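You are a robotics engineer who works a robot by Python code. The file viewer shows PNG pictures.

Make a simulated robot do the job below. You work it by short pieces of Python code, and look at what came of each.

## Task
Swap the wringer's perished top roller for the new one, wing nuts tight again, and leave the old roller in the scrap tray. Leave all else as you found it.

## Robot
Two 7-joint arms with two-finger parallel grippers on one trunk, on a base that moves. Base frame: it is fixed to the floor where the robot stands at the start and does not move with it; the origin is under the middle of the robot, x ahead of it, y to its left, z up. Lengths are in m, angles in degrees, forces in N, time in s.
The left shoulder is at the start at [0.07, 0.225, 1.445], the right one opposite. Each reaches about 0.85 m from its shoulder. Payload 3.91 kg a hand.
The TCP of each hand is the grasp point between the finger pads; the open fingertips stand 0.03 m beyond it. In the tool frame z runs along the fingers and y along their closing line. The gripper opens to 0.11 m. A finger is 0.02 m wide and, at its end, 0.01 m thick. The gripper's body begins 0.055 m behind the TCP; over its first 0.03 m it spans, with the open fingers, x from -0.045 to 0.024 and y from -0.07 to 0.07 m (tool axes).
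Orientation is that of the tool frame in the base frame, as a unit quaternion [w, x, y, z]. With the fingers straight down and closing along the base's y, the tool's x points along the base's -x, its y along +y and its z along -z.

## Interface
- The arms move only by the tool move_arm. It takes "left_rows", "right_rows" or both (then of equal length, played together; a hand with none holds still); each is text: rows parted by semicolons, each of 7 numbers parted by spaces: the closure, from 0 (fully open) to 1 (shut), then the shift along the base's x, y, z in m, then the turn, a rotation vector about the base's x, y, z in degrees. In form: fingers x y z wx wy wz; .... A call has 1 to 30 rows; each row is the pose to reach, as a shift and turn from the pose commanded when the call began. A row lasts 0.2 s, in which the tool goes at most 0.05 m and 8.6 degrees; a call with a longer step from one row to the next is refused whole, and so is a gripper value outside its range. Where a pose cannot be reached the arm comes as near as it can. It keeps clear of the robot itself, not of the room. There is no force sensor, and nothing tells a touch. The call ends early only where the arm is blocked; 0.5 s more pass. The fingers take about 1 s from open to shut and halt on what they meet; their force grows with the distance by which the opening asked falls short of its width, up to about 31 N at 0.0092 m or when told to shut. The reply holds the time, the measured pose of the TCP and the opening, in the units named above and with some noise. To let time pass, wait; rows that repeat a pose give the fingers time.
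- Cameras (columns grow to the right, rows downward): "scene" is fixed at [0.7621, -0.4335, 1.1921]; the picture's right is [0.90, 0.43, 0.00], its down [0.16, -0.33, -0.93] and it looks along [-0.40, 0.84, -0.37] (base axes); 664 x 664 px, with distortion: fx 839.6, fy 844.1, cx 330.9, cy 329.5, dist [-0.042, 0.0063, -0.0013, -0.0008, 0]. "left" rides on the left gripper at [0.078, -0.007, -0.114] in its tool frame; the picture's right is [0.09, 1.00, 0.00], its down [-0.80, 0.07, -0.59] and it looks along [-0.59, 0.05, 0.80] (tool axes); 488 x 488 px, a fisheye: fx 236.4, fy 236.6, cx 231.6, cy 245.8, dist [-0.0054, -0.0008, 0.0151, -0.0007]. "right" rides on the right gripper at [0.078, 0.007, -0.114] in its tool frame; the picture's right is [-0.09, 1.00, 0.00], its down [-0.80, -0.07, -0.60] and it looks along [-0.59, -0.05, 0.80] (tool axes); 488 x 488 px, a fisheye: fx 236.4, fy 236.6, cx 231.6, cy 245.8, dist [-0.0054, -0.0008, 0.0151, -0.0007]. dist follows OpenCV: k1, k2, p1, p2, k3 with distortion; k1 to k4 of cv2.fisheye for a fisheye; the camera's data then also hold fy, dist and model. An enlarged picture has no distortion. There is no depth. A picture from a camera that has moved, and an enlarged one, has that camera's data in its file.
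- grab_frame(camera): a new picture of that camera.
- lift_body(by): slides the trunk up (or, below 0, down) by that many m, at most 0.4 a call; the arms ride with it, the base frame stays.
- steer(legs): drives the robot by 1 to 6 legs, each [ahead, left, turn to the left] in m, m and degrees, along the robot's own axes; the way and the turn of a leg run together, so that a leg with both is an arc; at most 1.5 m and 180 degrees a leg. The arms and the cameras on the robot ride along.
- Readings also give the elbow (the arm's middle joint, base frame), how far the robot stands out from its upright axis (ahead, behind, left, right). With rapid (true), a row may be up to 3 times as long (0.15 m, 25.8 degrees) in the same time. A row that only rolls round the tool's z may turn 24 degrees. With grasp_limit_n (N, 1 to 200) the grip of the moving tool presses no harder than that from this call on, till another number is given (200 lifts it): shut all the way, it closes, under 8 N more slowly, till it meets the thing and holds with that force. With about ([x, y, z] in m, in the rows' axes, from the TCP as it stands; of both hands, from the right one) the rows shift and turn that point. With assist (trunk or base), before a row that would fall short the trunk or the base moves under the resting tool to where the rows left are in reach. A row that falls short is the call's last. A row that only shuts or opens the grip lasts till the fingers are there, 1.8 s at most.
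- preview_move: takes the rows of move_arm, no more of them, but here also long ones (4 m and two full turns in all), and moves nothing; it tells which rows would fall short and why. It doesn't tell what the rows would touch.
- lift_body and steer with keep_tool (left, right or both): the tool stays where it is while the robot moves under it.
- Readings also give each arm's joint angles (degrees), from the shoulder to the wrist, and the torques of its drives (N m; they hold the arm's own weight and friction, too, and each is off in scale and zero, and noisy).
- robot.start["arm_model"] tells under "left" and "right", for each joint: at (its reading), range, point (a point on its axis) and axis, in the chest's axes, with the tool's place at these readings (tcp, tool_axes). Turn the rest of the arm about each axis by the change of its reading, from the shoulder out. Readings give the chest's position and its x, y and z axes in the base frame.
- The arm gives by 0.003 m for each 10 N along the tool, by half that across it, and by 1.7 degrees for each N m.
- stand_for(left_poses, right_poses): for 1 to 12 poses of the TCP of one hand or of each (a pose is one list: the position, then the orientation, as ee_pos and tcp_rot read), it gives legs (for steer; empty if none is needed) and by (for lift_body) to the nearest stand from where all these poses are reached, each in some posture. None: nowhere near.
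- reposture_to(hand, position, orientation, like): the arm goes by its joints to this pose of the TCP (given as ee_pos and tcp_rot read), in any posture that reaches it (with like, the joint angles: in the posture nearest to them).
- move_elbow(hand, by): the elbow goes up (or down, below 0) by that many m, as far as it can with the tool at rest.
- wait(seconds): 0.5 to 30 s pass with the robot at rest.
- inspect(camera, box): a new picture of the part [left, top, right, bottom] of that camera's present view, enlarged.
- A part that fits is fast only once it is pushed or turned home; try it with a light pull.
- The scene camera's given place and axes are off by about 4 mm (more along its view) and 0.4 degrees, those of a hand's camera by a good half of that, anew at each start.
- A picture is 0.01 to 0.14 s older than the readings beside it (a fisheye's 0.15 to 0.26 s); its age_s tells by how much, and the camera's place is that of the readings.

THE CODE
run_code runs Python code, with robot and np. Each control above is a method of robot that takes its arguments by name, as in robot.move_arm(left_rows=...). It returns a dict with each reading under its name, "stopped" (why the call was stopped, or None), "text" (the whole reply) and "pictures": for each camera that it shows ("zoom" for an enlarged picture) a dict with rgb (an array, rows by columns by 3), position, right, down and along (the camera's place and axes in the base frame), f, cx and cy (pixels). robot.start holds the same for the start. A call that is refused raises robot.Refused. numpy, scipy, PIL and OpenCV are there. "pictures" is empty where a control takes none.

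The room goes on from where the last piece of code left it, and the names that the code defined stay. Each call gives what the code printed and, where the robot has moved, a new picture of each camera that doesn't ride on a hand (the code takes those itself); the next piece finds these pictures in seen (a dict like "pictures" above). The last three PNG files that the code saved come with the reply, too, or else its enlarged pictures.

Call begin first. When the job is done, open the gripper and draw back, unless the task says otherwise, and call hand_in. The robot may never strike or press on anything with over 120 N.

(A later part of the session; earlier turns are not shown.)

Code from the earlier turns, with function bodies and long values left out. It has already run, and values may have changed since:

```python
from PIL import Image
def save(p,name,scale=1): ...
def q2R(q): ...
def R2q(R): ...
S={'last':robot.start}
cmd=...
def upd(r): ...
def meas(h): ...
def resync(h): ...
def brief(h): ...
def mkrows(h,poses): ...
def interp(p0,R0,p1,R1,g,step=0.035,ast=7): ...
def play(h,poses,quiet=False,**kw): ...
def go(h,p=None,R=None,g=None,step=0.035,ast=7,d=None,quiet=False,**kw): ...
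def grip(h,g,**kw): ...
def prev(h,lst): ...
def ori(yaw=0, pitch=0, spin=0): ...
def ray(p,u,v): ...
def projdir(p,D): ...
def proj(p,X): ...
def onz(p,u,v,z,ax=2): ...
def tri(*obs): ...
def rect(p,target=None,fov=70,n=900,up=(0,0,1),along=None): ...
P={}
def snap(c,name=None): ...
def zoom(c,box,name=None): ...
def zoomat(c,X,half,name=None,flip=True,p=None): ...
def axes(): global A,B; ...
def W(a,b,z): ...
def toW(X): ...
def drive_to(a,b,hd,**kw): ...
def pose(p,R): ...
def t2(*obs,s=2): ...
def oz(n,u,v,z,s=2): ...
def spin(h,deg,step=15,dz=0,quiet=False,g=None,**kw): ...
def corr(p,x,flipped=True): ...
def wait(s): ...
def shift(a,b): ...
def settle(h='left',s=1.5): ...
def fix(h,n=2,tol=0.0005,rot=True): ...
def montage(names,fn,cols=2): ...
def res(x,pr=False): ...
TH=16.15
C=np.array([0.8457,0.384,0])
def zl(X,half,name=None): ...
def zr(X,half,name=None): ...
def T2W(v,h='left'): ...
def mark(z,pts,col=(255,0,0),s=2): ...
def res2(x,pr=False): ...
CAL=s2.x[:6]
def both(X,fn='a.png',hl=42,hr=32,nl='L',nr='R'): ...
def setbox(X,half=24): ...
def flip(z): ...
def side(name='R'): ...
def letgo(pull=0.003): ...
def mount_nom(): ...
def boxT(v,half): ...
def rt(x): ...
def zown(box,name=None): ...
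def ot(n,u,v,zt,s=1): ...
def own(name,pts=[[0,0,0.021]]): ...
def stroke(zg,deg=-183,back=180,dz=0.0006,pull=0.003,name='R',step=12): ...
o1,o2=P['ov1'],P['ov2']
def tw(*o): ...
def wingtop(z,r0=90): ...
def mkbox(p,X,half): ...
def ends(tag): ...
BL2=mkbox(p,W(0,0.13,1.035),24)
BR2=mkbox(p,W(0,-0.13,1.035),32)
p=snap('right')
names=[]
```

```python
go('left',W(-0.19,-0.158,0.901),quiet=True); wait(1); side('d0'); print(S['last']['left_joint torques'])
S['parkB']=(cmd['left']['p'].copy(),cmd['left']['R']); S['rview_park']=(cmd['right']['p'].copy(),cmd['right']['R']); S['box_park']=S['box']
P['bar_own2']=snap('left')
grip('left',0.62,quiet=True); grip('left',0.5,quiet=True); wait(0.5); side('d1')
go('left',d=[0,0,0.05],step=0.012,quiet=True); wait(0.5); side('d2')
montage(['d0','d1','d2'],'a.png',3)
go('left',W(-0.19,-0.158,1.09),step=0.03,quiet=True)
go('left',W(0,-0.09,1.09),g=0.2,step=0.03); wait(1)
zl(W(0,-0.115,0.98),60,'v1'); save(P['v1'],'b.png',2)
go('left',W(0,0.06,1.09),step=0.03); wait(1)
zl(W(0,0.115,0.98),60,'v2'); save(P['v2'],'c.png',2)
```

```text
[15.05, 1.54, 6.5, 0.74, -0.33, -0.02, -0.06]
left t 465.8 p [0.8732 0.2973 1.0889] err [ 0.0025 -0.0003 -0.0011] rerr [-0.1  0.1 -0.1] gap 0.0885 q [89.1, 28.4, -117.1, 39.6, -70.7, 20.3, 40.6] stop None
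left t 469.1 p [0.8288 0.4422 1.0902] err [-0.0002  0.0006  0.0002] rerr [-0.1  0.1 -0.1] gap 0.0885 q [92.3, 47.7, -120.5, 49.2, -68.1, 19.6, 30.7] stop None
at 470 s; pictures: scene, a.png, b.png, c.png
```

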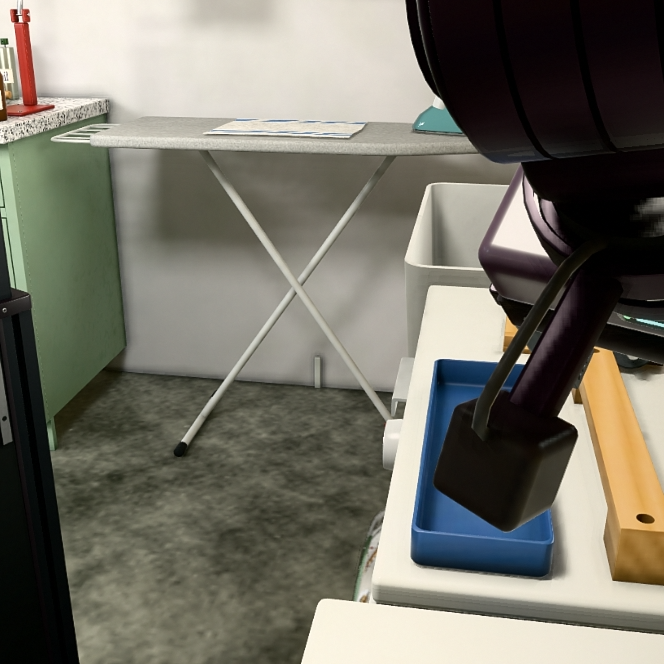

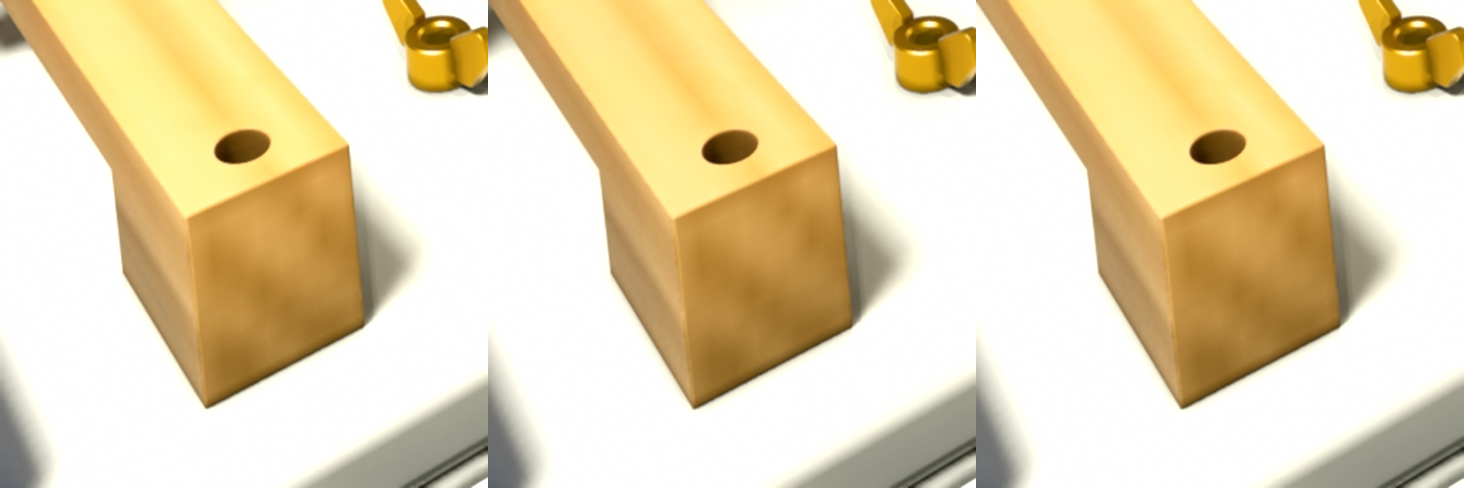

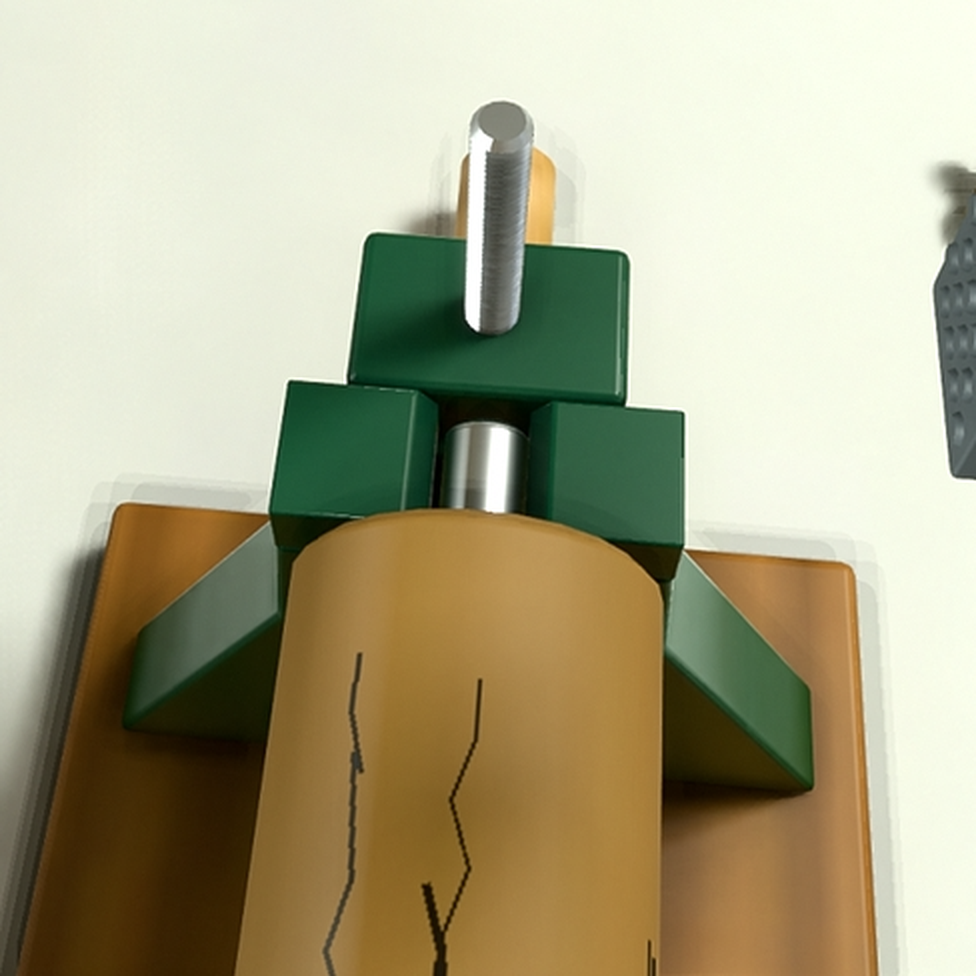

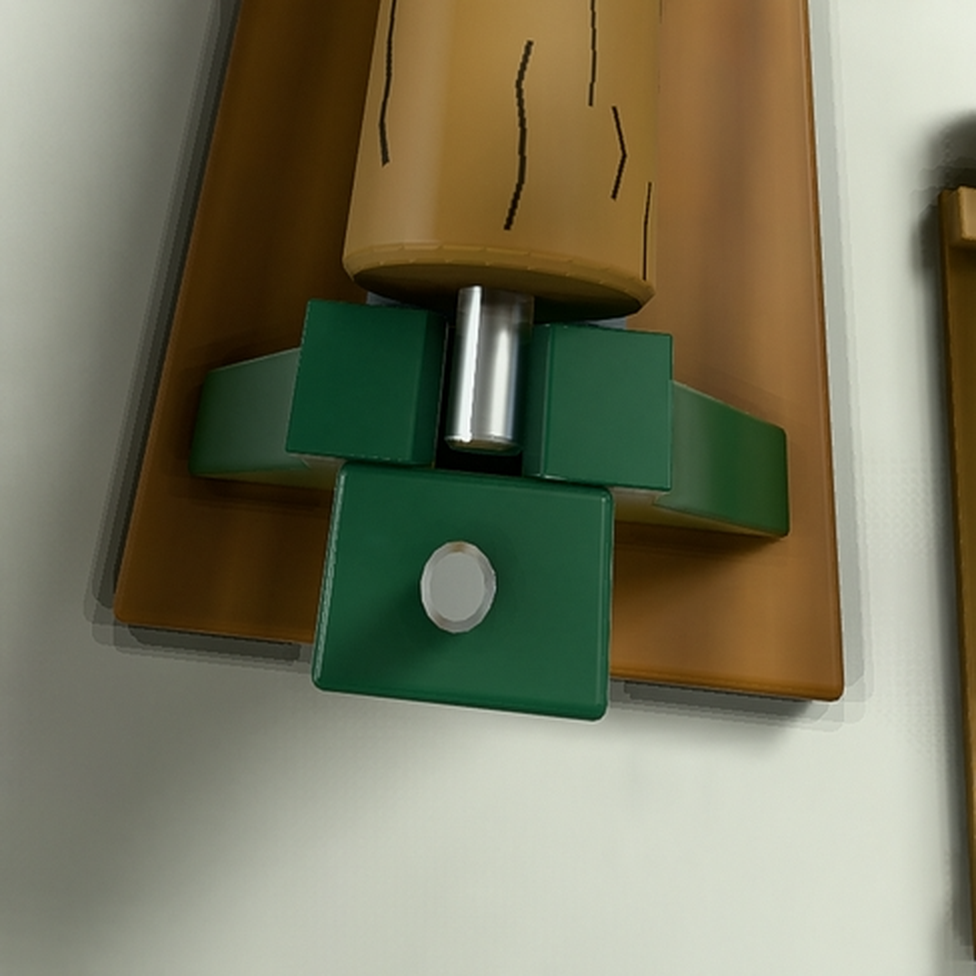

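```python
for n,uv,z in [('v2',(482,450),0.974),('v2',(308,299),0.9795),('v2',(671,335),0.9795),('v2',(458,587),1.028),('v1',(502,122),1.028),('v1',(271,512),0.9795),('v1',(684,547),0.9795)]:
    print(n,uv,toW(oz(n,*uv,z)))
go('left',W(-0.0008,0,1.06),g=0.27,step=0.02,quiet=True)
go('right',W(-0.2,-0.17,1.07),ori(TH+35,57))
go('left',W(-0.0008,0,0.99),step=0.012); wait(1)
zown(boxT([0,0,0.016],75),'g1'); P['g1m']={'rgb':np.array(mark(P['g1']['tool'],[[x,y,0.016] for x in(-0.02,0,0.02) for y in (-0.025,0.025)],s=1))}
setbox(W(0,0,0.98),40); side('g2')
p=snap('right'); BL=mkbox(p,W(0,0.11,0.99),24); BR=mkbox(p,W(0,-0.11,0.99),32)
montage(['g1m','g2']+ends('f0'),'a.png')
```

```text
v2 (482, 450) [0.0008 0.121  0.974 ]
v2 (308, 299) [0.0294 0.1042 0.9795]
v2 (671, 335) [-0.0266  0.1043  0.9795]
v2 (458, 587) [0.0006 0.1375 1.028 ]
v1 (502, 122) [-0.0005 -0.1367  1.028 ]
v1 (271, 512) [ 0.0277 -0.1038  0.9795]
v1 (684, 547) [-0.0281 -0.1035  0.9795]
right t 473.7 p [0.7011 0.1679 1.0698] err [ 0.0002  0.0028 -0.0002] rerr [-0.2 -0.  -0. ] gap 0.1102 q [26.4, 6.7, -57.7, 84.5, -22.0, -30.3, 29.8] stop None
left t 475.9 p [0.8456 0.3845 0.9907] err [0.0007 0.0007 0.0007] rerr [-0.1  0.1 -0.1] gap 0.0803 q [77.5, 32.5, -121.0, 32.7, -58.1, 24.1, 36.1] stop None
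at 477 s; pictures: scene, a.png
```

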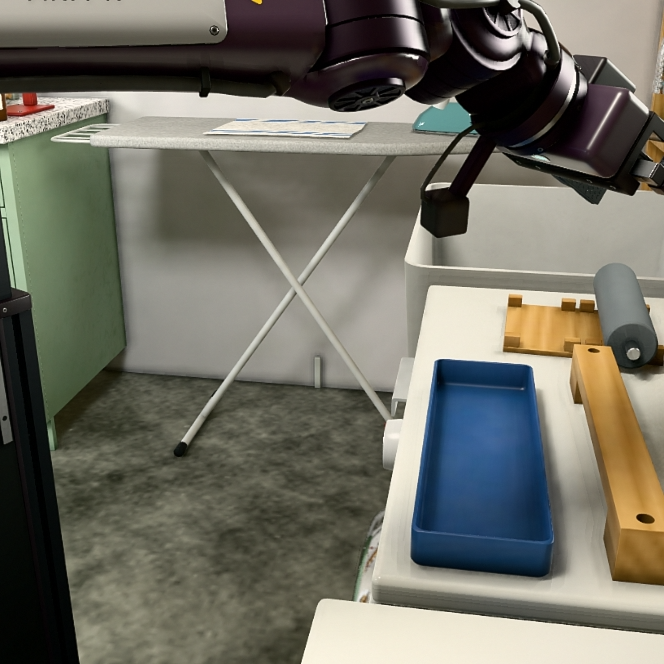

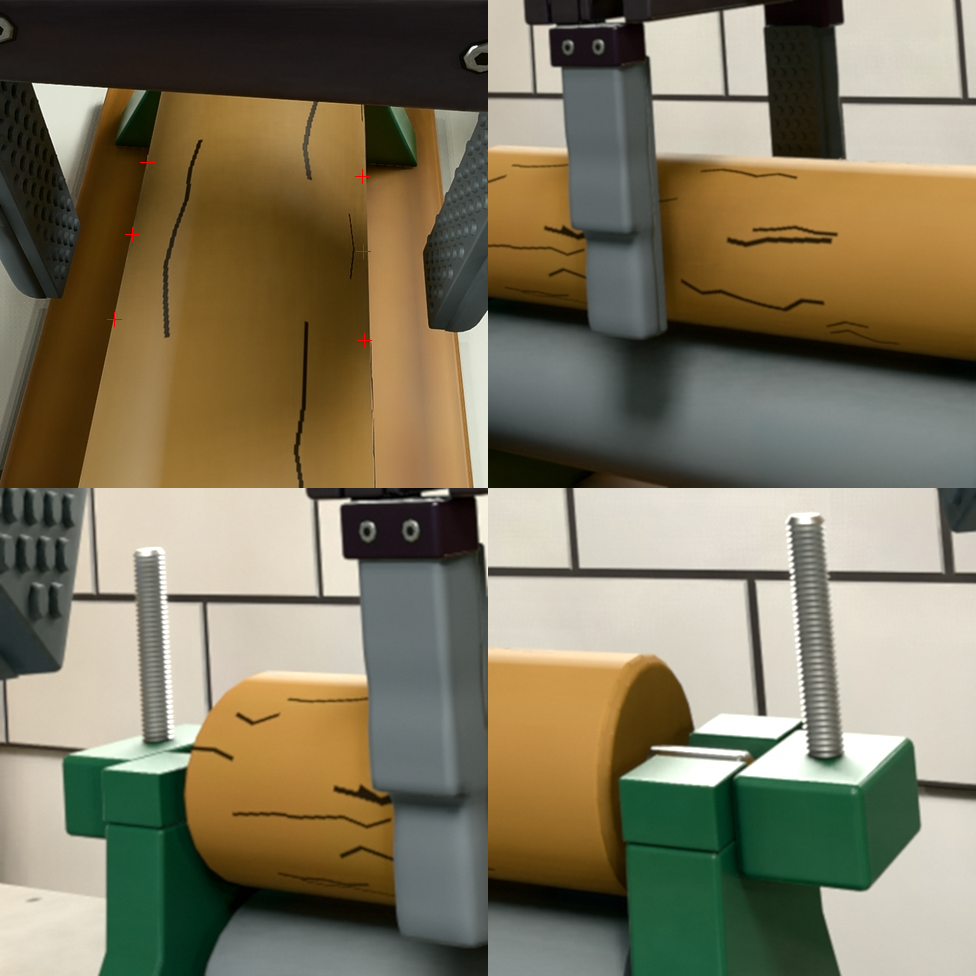

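```python
go('left',W(-0.0012,0,0.99),quiet=True)
grip('left',1.0); wait(0.5); S['rollpose']=(cmd['left']['p'].copy(),cmd['left']['R']); print(S['last']['left_joint torques'])
go('left',d=[0,0,0.006],step=0.002); wait(1); names=ends('f1'); print(S['last']['left_joint torques'])
go('left',d=[0,0,0.010],step=0.003); wait(1); names+=ends('f2'); print(S['last']['left_joint torques'])
montage(names,'a.png')
```

```text
left t 479.2 p [0.8458 0.3834 0.9911] err [ 0.0013 -0.0003  0.0011] rerr [-0.2  0.5 -0.1] gap 0.0491 q [77.3, 31.9, -121.4, 31.6, -58.3, 25.1, 35.7] stop None
[16.62, 3.15, 2.97, -3.66, -0.15, -0.38, -0.09]
left t 480.9 p [0.8449 0.3836 0.9963] err [ 0.0004 -0.0001  0.0003] rerr [-0.3  0.4 -0.1] gap 0.0491 q [78.2, 32.9, -120.8, 33.4, -58.8, 24.0, 35.8] stop None
[20.59, 1.68, 4.15, -3.57, -0.09, 0.03, 0.01]
left t 483.6 p [0.846  0.3829 1.0063] err [ 0.0015 -0.0008  0.0003] rerr [-0.3  0.4 -0.1] gap 0.0491 q [80.1, 34.8, -119.9, 36.9, -60.2, 22.3, 36.0] stop None
[20.92, 1.52, 5.0, -3.51, -0.13, -0.05, 0.03]
at 485 s; pictures: scene, a.png
```

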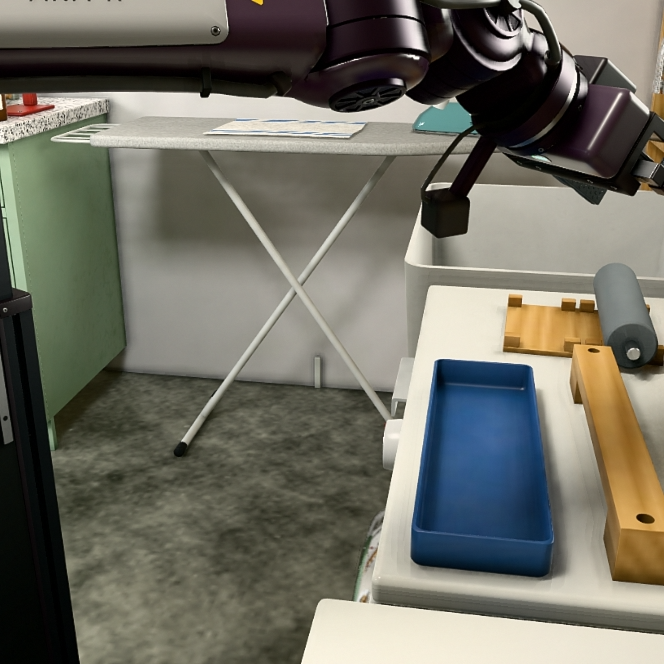

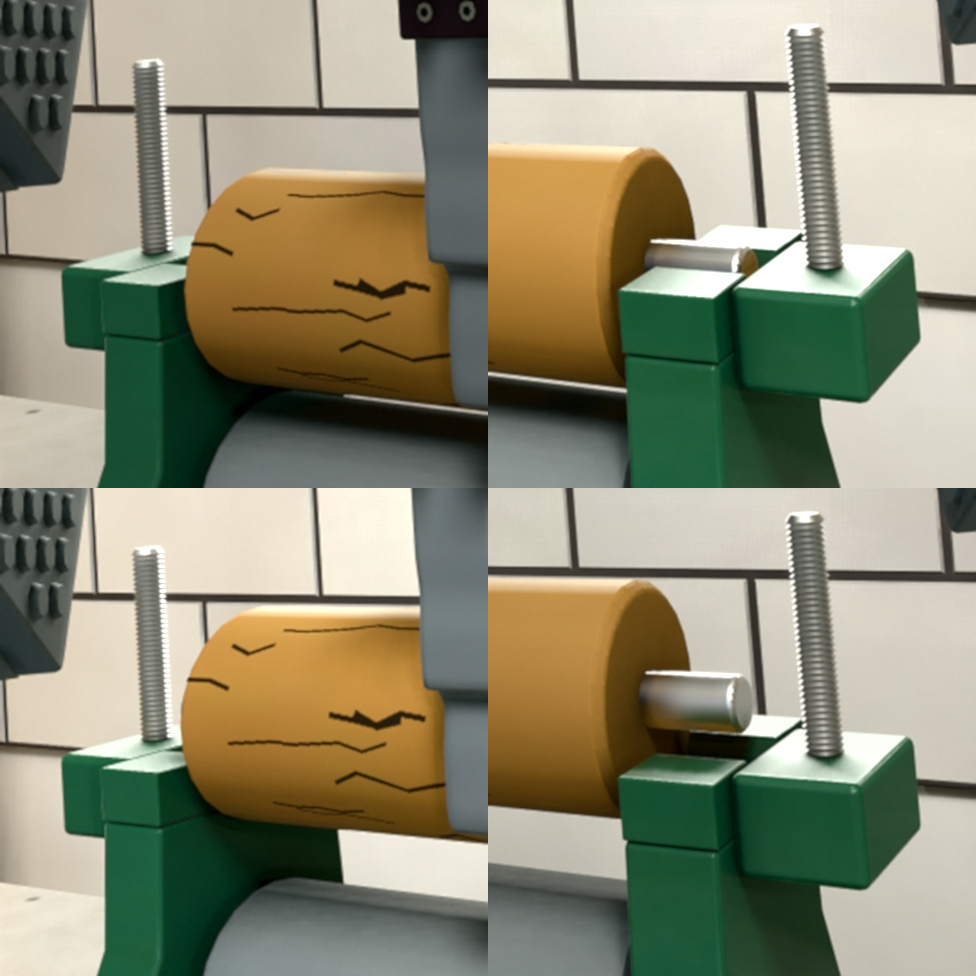

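```python
P['roll_own']=snap('left')
go('left',d=[0,0,0.075],step=0.012,quiet=True)
go('right',W(-0.24,-0.48,1.06),ori(TH+65,45))
go('left',W(-0.12,-0.05,1.075),step=0.025,quiet=True)
go('left',W(-0.29,-0.17,1.0),step=0.025); wait(1)
p=corr(snap('left'),CAL,False); P['ov3']=rect(p,along=[0,0,-1],up=A,fov=110,n=1000); save(P['ov3'],'a.png')
zr(W(-0.29,-0.22,0.88),75,'t1'); save(P['t1'],'b.png',2)
```

```text
right t 490.1 p [ 0.75   -0.1425  1.0616] err [0.0013 0.0013 0.0016] rerr [-0.2  0.1  0.1] gap 0.1102 q [55.3, 27.2, -55.4, 53.2, -73.3, 10.1, 11.1] stop None
left t 494.1 p [0.6132 0.1372 1.0004] err [-0.0012 -0.0028  0.0004] rerr [-0.2  0.1 -0.1] gap 0.0491 q [81.5, 38.8, -114.3, 104.9, -62.5, -13.8, 90.0] stop None
at 495 s; pictures: scene, a.png, b.png
```

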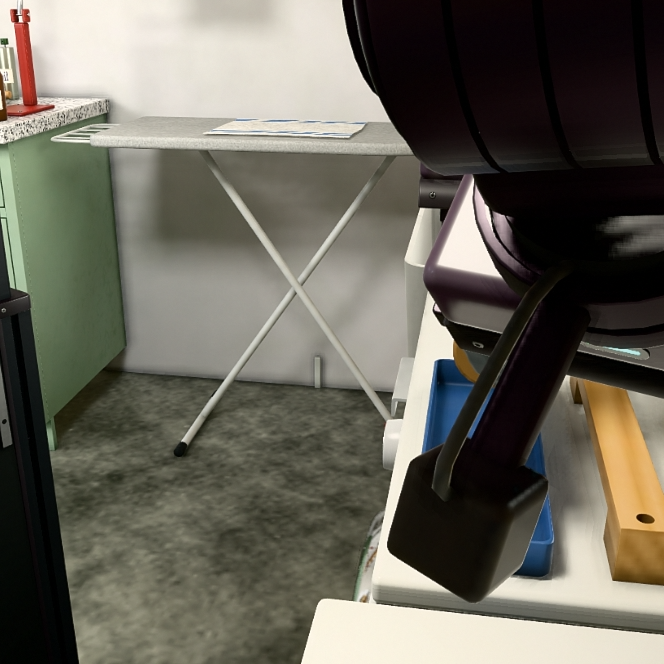

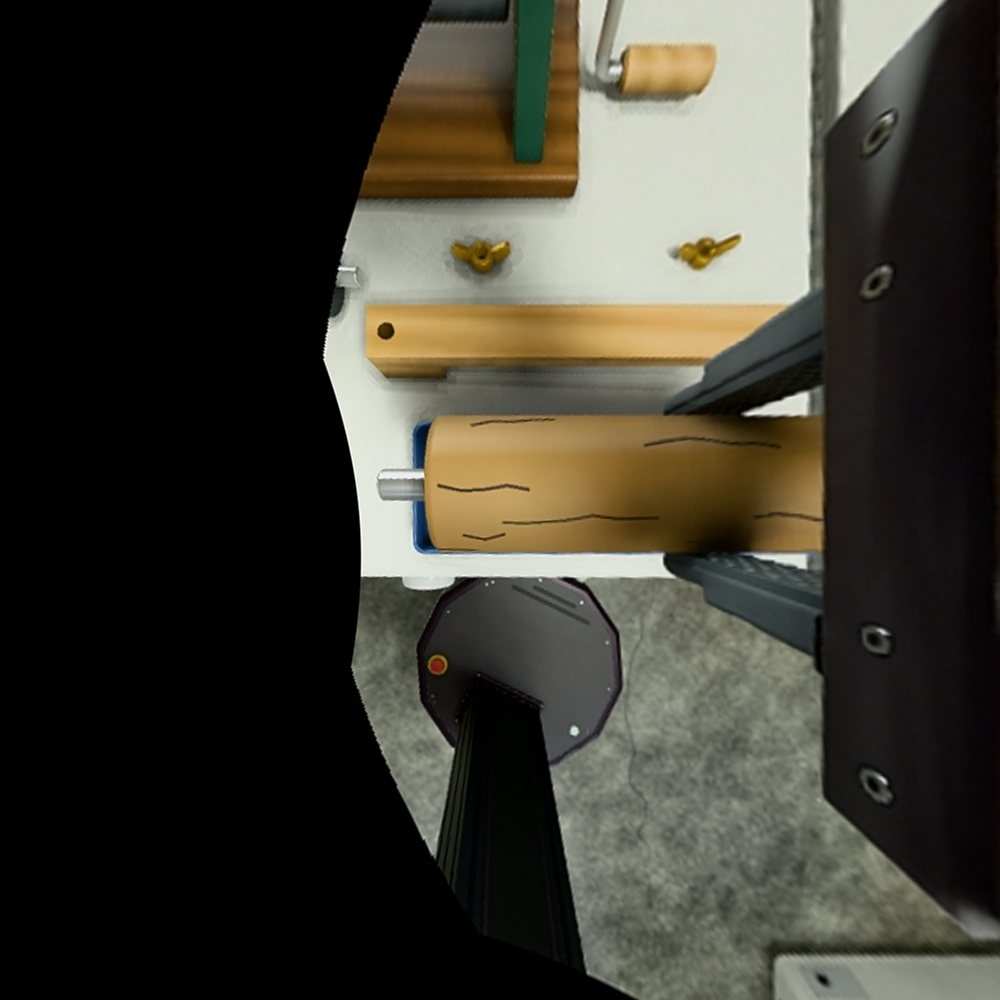

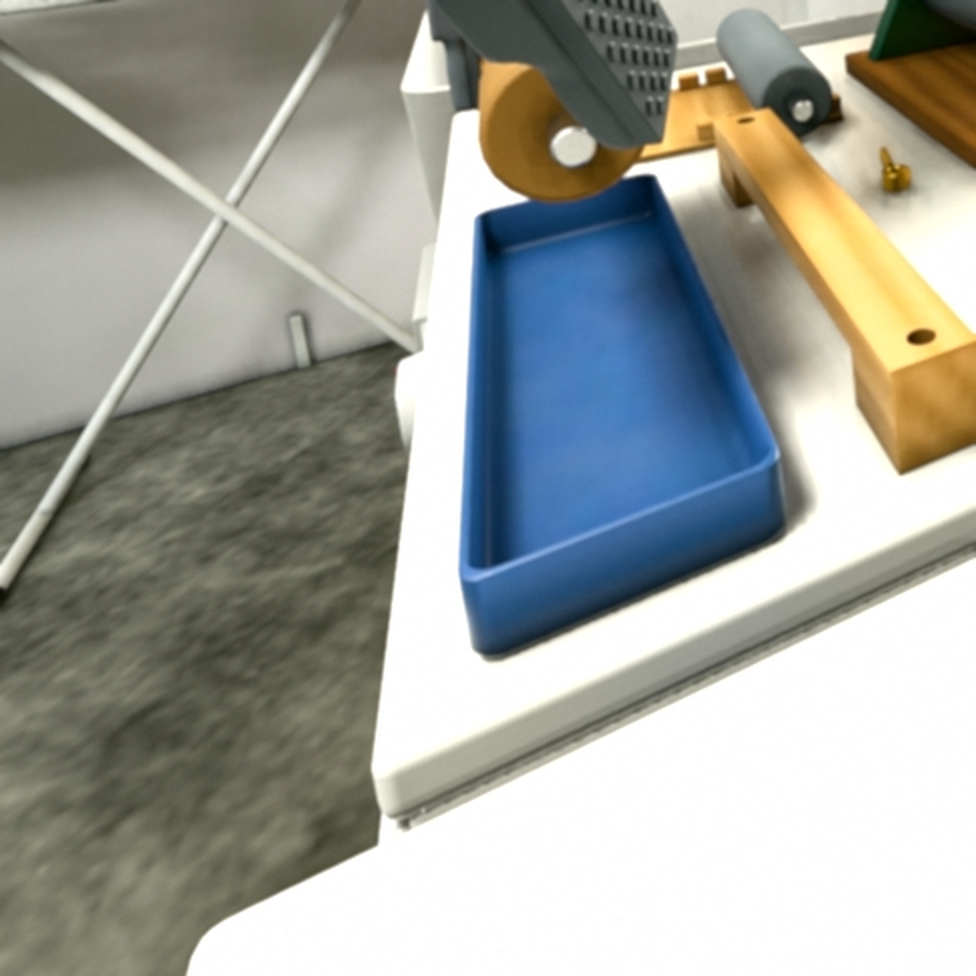

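```python
o3=P['ov3']
for uv in [(413,422),(413,553)]: print('own',toW(onz(o3,*uv,0.876)))
for uv in [(515,602),(515,703),(815,604),(815,705)]: print('ov1',toW(onz(o1,*uv,0.876)))
for uv in [(474,215),(657,173),(460,585),(783,458)]: print('right',toW(oz('t1',*uv,0.876)))
print('bar hole',toW(onz(o3,386,331,0.889)),toW(oz('t1',745,120,0.889)),toW(oz('t1',920,336,0.889)))
print('roller pin',toW(onz(o3,378,484,0.984)))
go('left',W(-0.29,-0.17,0.925),step=0.015); wait(1)
zr(W(-0.29,-0.22,0.88),60,'t2'); save(P['t2'],'b.png',2)
zown(boxT([0,0,0.04],90),'t3'); save(P['t3'],'a.png',2)
```

```text
own [-0.2447 -0.0338  0.876 ]
own [-0.3342 -0.0338  0.876 ]
ov1 [-0.2397 -0.0363  0.876 ]
ov1 [-0.3316 -0.0363  0.876 ]
ov1 [-0.2415 -0.3094  0.876 ]
ov1 [-0.3334 -0.3094  0.876 ]
right [-0.3411 -0.0353  0.876 ]
right [-0.2504 -0.0368  0.876 ]
right [-0.3398 -0.312   0.876 ]
right [-0.2503 -0.3112  0.876 ]
bar hole [-0.1888 -0.0195  0.889 ] [-0.1957 -0.018   0.889 ] [-0.1947 -0.2929  0.889 ]
roller pin [-0.2918 -0.0473  0.984 ]
left t 497.2 p [0.6147 0.1394 0.9243] err [ 0.0003 -0.0006 -0.0007] rerr [-0.2  0.3 -0.1] gap 0.0491 q [72.7, 34.0, -117.4, 93.0, -53.1, -16.0, 83.0] stop None
at 498 s; pictures: scene, b.png, a.png
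```

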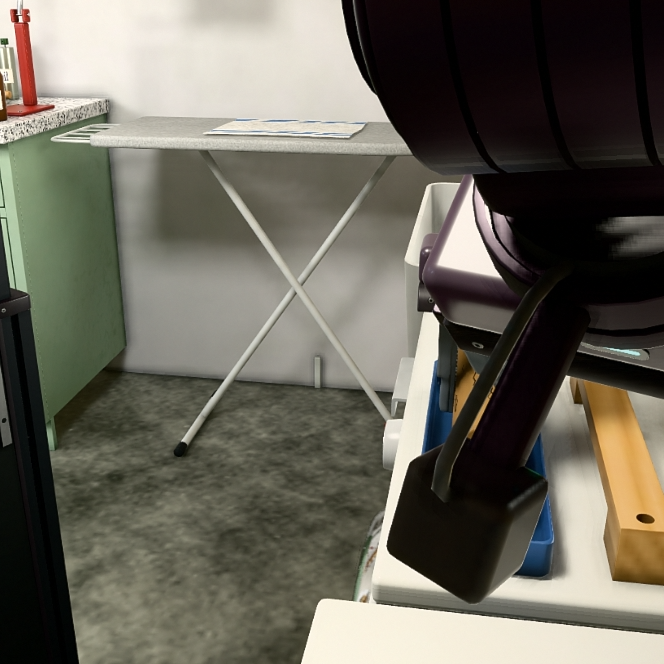

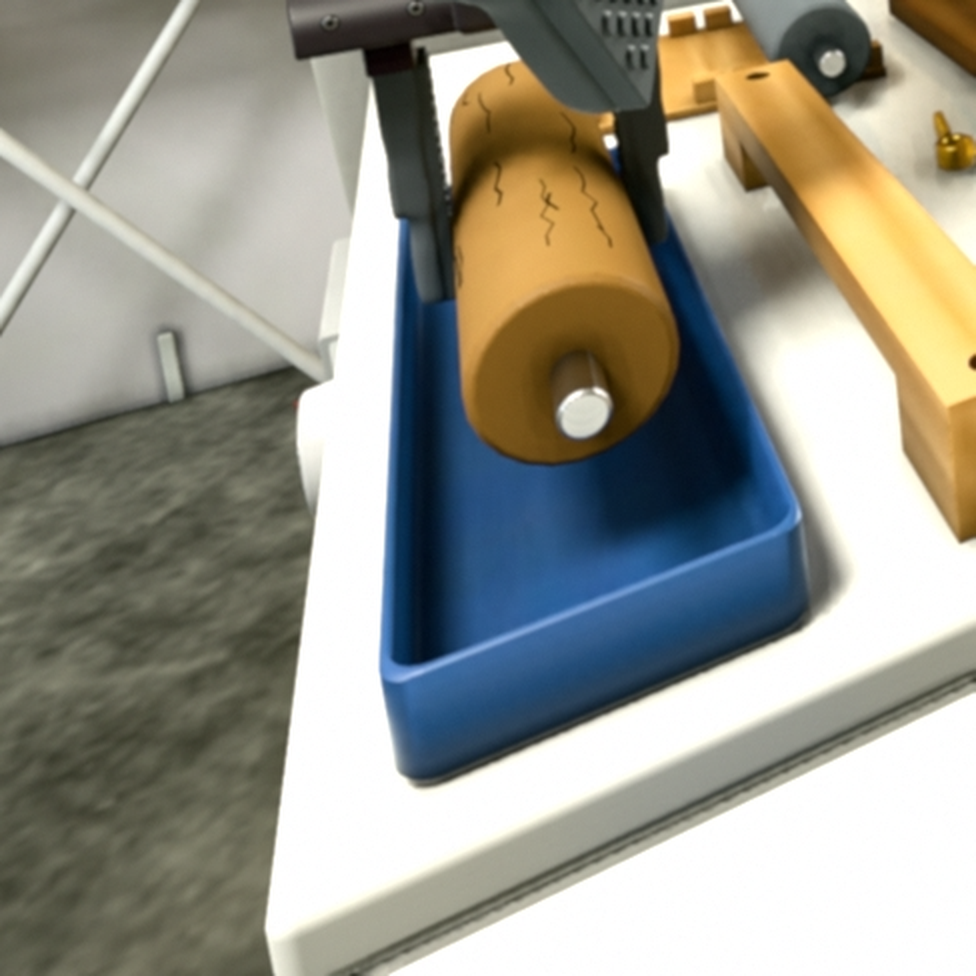

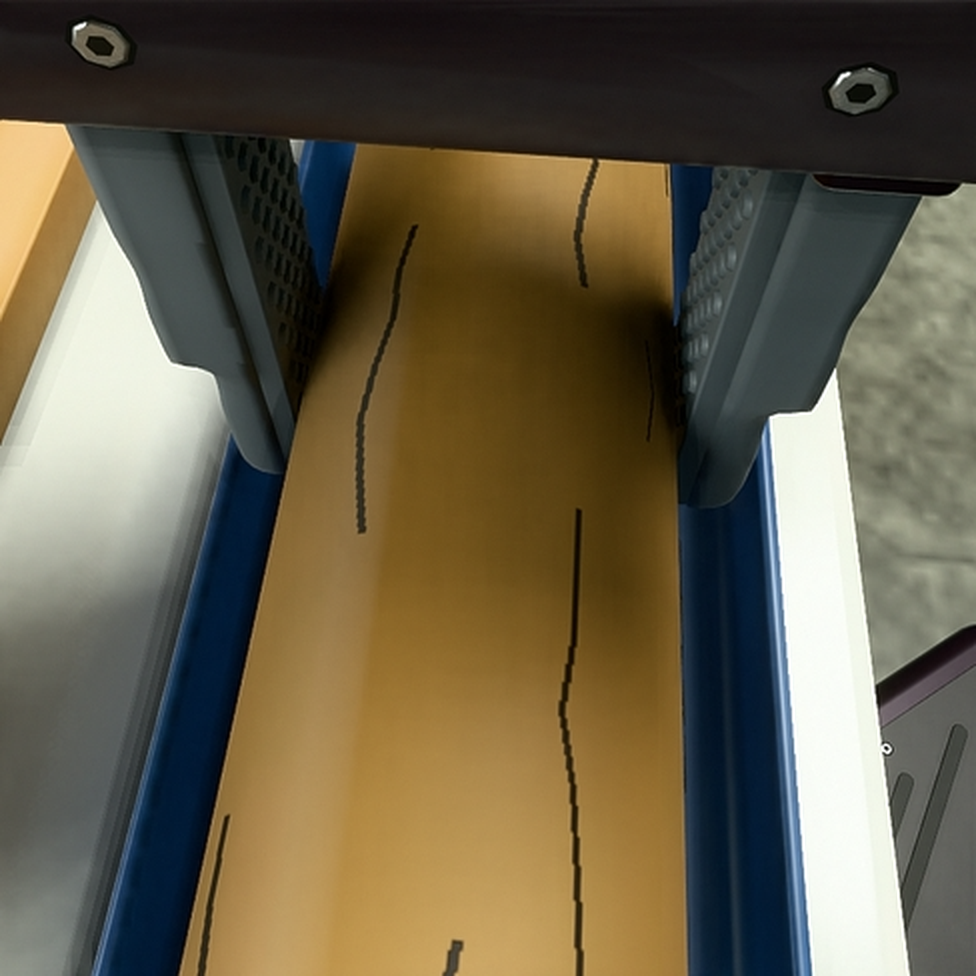

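```python
e=[ot('t3',*uv,0.925-0.876,2) for uv in [(228,440),(95,975),(772,430),(812,975)]]; print(np.array(e))
off=np.mean([v[1] for v in e]); d=cmd['left']['R'].apply([0,off,0]); print(toW(C+d))
go('left',W(-0.29,-0.172,0.905)+d,step=0.008,quiet=True)
setbox(W(-0.29,-0.22,0.87),50); names=[]
for i,z in enumerate([0.898,0.895,0.893,0.891]):
    q=cmd['left']['p'].copy(); q[2]=z
    go('left',q,step=0.003,quiet=True); wait(1); side('d%d'%i); names.append('d%d'%i); tq=S['last']['left_joint torques']; print(z,S['last']['left_ee_pos'],tq)
    if i==0: t00=tq[0]
    if tq[0]<t00-1.3: break
montage(names,'a.png')
```

```text
[[-0.0039  0.0447  0.049 ]
 [ 0.0716  0.0443  0.049 ]
 [-0.0135 -0.0462  0.049 ]
 [ 0.0637 -0.0459  0.049 ]]
[-0.0008 -0.      0.    ]
0.898 [0.6148, 0.1377, 0.8972] [15.52, 0.53, 8.12, 2.8, -0.05, 0.02, -0.04]
0.895 [0.6145, 0.1382, 0.8943] [15.05, 0.78, 8.02, 3.01, -0.04, 0.06, 0.02]
0.893 [0.6148, 0.1371, 0.8942] [14.73, -0.14, 7.75, 2.33, -0.35, 0.04, 0.02]
0.891 [0.6151, 0.1371, 0.8941] [13.26, 2.27, 6.51, 2.02, 0.19, -0.38, -0.17]
at 505 s; pictures: scene, a.png
```

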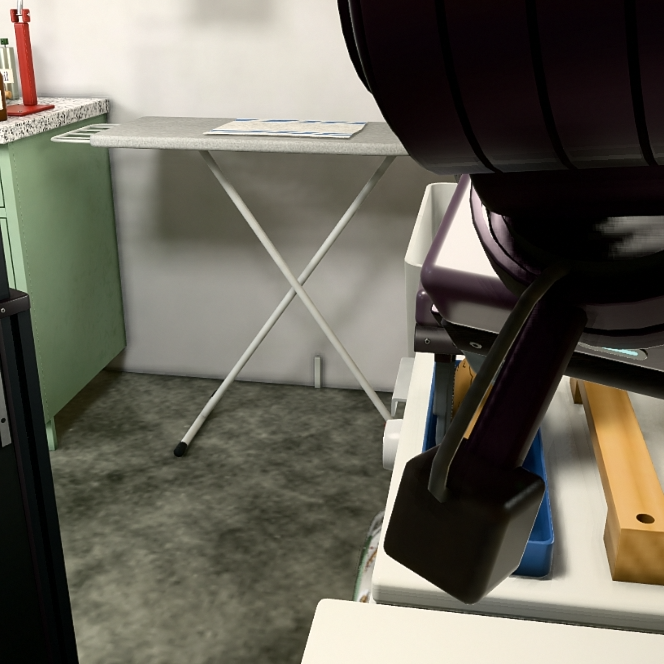

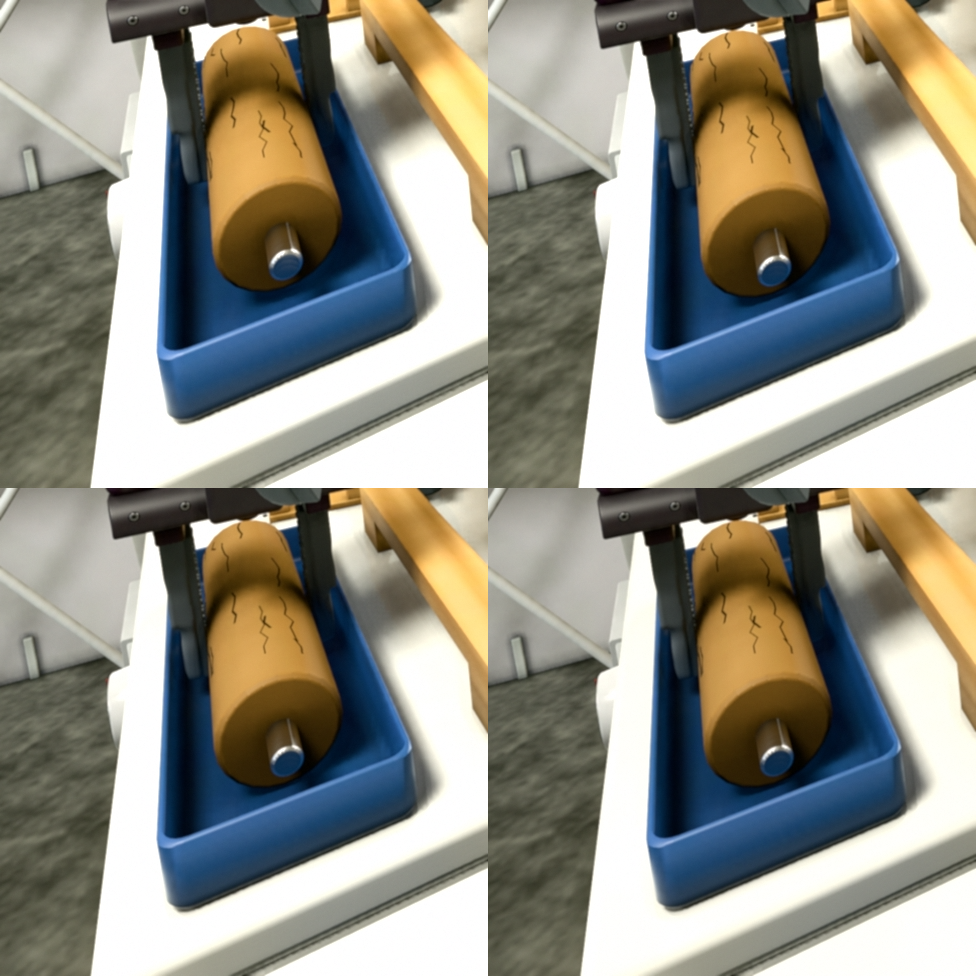

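```python
go('left',d=[0,0,0.002],quiet=True)
grip('left',0.53,quiet=True); grip('left',0.485); wait(0.5)
go('left',d=[0,0,0.06],step=0.008,quiet=True); wait(0.5); side('d0')
go('left',W(-0.25,-0.1,1.02),step=0.03,quiet=True)
go('left',W(-0.152,0.02,0.99),g=0.27,step=0.03); wait(1.5)
zl(W(-0.152,0.02,0.88),50,'w1')
go('left',W(-0.152,0.19,0.99),step=0.03); wait(1.5)
zl(W(-0.152,0.225,0.88),50,'w2')
zr(W(-0.152,0.12,0.88),25,'w3')
montage(['d0','w3'],'a.png'); save(P['w1'],'b.png',2); save(P['w2'],'c.png',2)
```

```text
left t 507.7 p [0.6139 0.1376 0.8942] err [-0.0004 -0.0003  0.0012] rerr [-0.   0.3 -0.1] gap 0.0568 q [68.8, 31.5, -117.9, 87.2, -49.9, -16.0, 80.3] stop None
left t 514.3 p [0.6964 0.36   0.9902] err [ 0.0023 -0.0009  0.0002] rerr [-0.3  0.4  0.1] gap 0.0807 q [85.1, 62.4, -120.0, 88.8, -55.7, -1.4, 52.4] stop None
left t 517.5 p [0.6467 0.5239 0.9905] err [-0.0001 -0.0003  0.0005] rerr [-0.3  0.4 -0.1] gap 0.0807 q [83.2, 80.0, -120.9, 81.4, -52.7, 4.3, 29.0] stop None
at 519 s; pictures: scene, a.png, b.png, c.png
```

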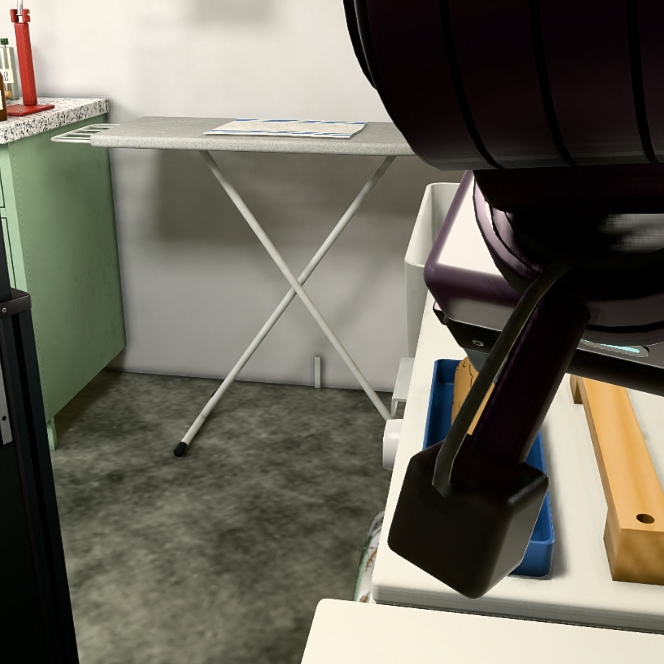

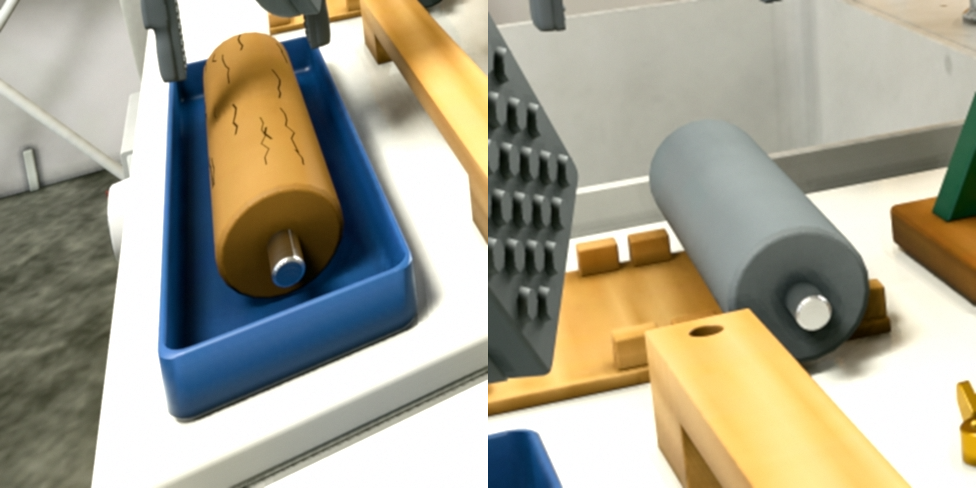

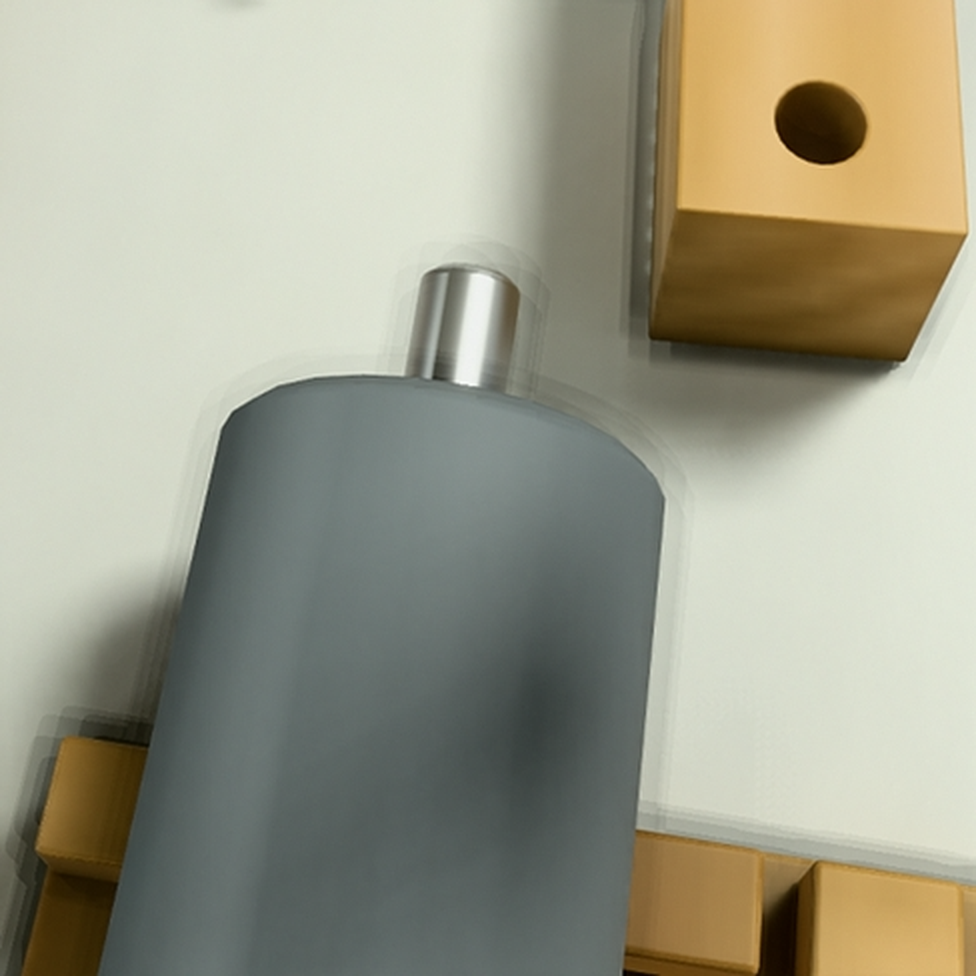

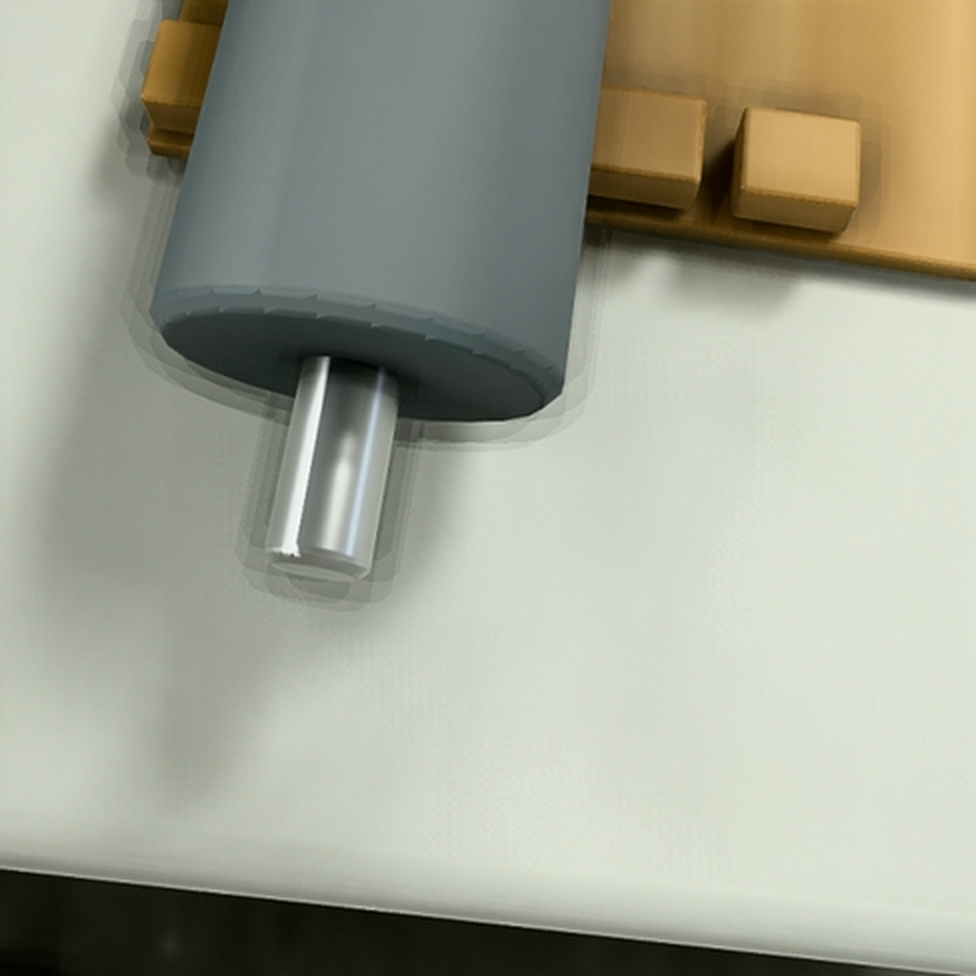

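```python
def otw(n,u,v,z):
    return toW(oz(n,u,v,z))
zc=0.880
e1=[otw('w1',*uv,zc) for uv in [(222,425),(664,495)]]; e2=[otw('w2',*uv,zc) for uv in [(153,318),(566,385)]]
print(e1,e2,otw('w1',470,272,zc),otw('w2',318,573,zc),otw('w1',821,122,0.889))
m1=np.mean(e1,0);m2=np.mean(e2,0);mid=(m1+m2)/2; ang=np.degrees(np.arctan2(-(m2-m1)[0],(m2-m1)[1])); print(mid,ang,np.linalg.norm(m2-m1))
S['newmid']=mid;S['newang']=ang
go('left',W(mid[0],mid[1],0.95),ori(TH+ang,0,90),step=0.02,quiet=True)
go('left',W(mid[0],mid[1],0.896),step=0.01); wait(1)
zown(boxT([0,0,0.016],75),'g1'); P['g1m']={'rgb':np.array(mark(P['g1']['tool'],[[x,y,0.016] for x in(-0.02,0,0.02,0.04) for y in (-0.025,0.025)],s=1))}
zr(W(-0.152,0.12,0.89),25,'g2'); montage(['g1m','g2'],'a.png')
P['new_own0']=snap('left')
Image.fromarray(np.hstack([P['roll_own']['rgb'],P['new_own0']['rgb']])).resize((1464,732),Image.LANCZOS).save('b.png')
```

```text
[array([-0.1217,  0.0194,  0.88  ]), array([-0.1721,  0.0229,  0.88  ])] [array([-0.1107,  0.2166,  0.88  ]), array([-0.1606,  0.2197,  0.88  ])] [-0.1482 -0.0016  0.88  ] [-0.1345  0.2414  0.88  ] [-0.1889 -0.0206  0.889 ]
[-0.1413  0.1196  0.88  ] -3.2814434074557655 0.19730694470324894
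left t 521.9 p [0.6775 0.4583 0.8965] err [ 0.0008 -0.0013  0.0005] rerr [-0.1  0.2  0.3] gap 0.0807 q [67.9, 61.1, -119.6, 69.0, -40.3, 5.7, 36.3] stop None
at 523 s; pictures: scene, a.png, b.png
```

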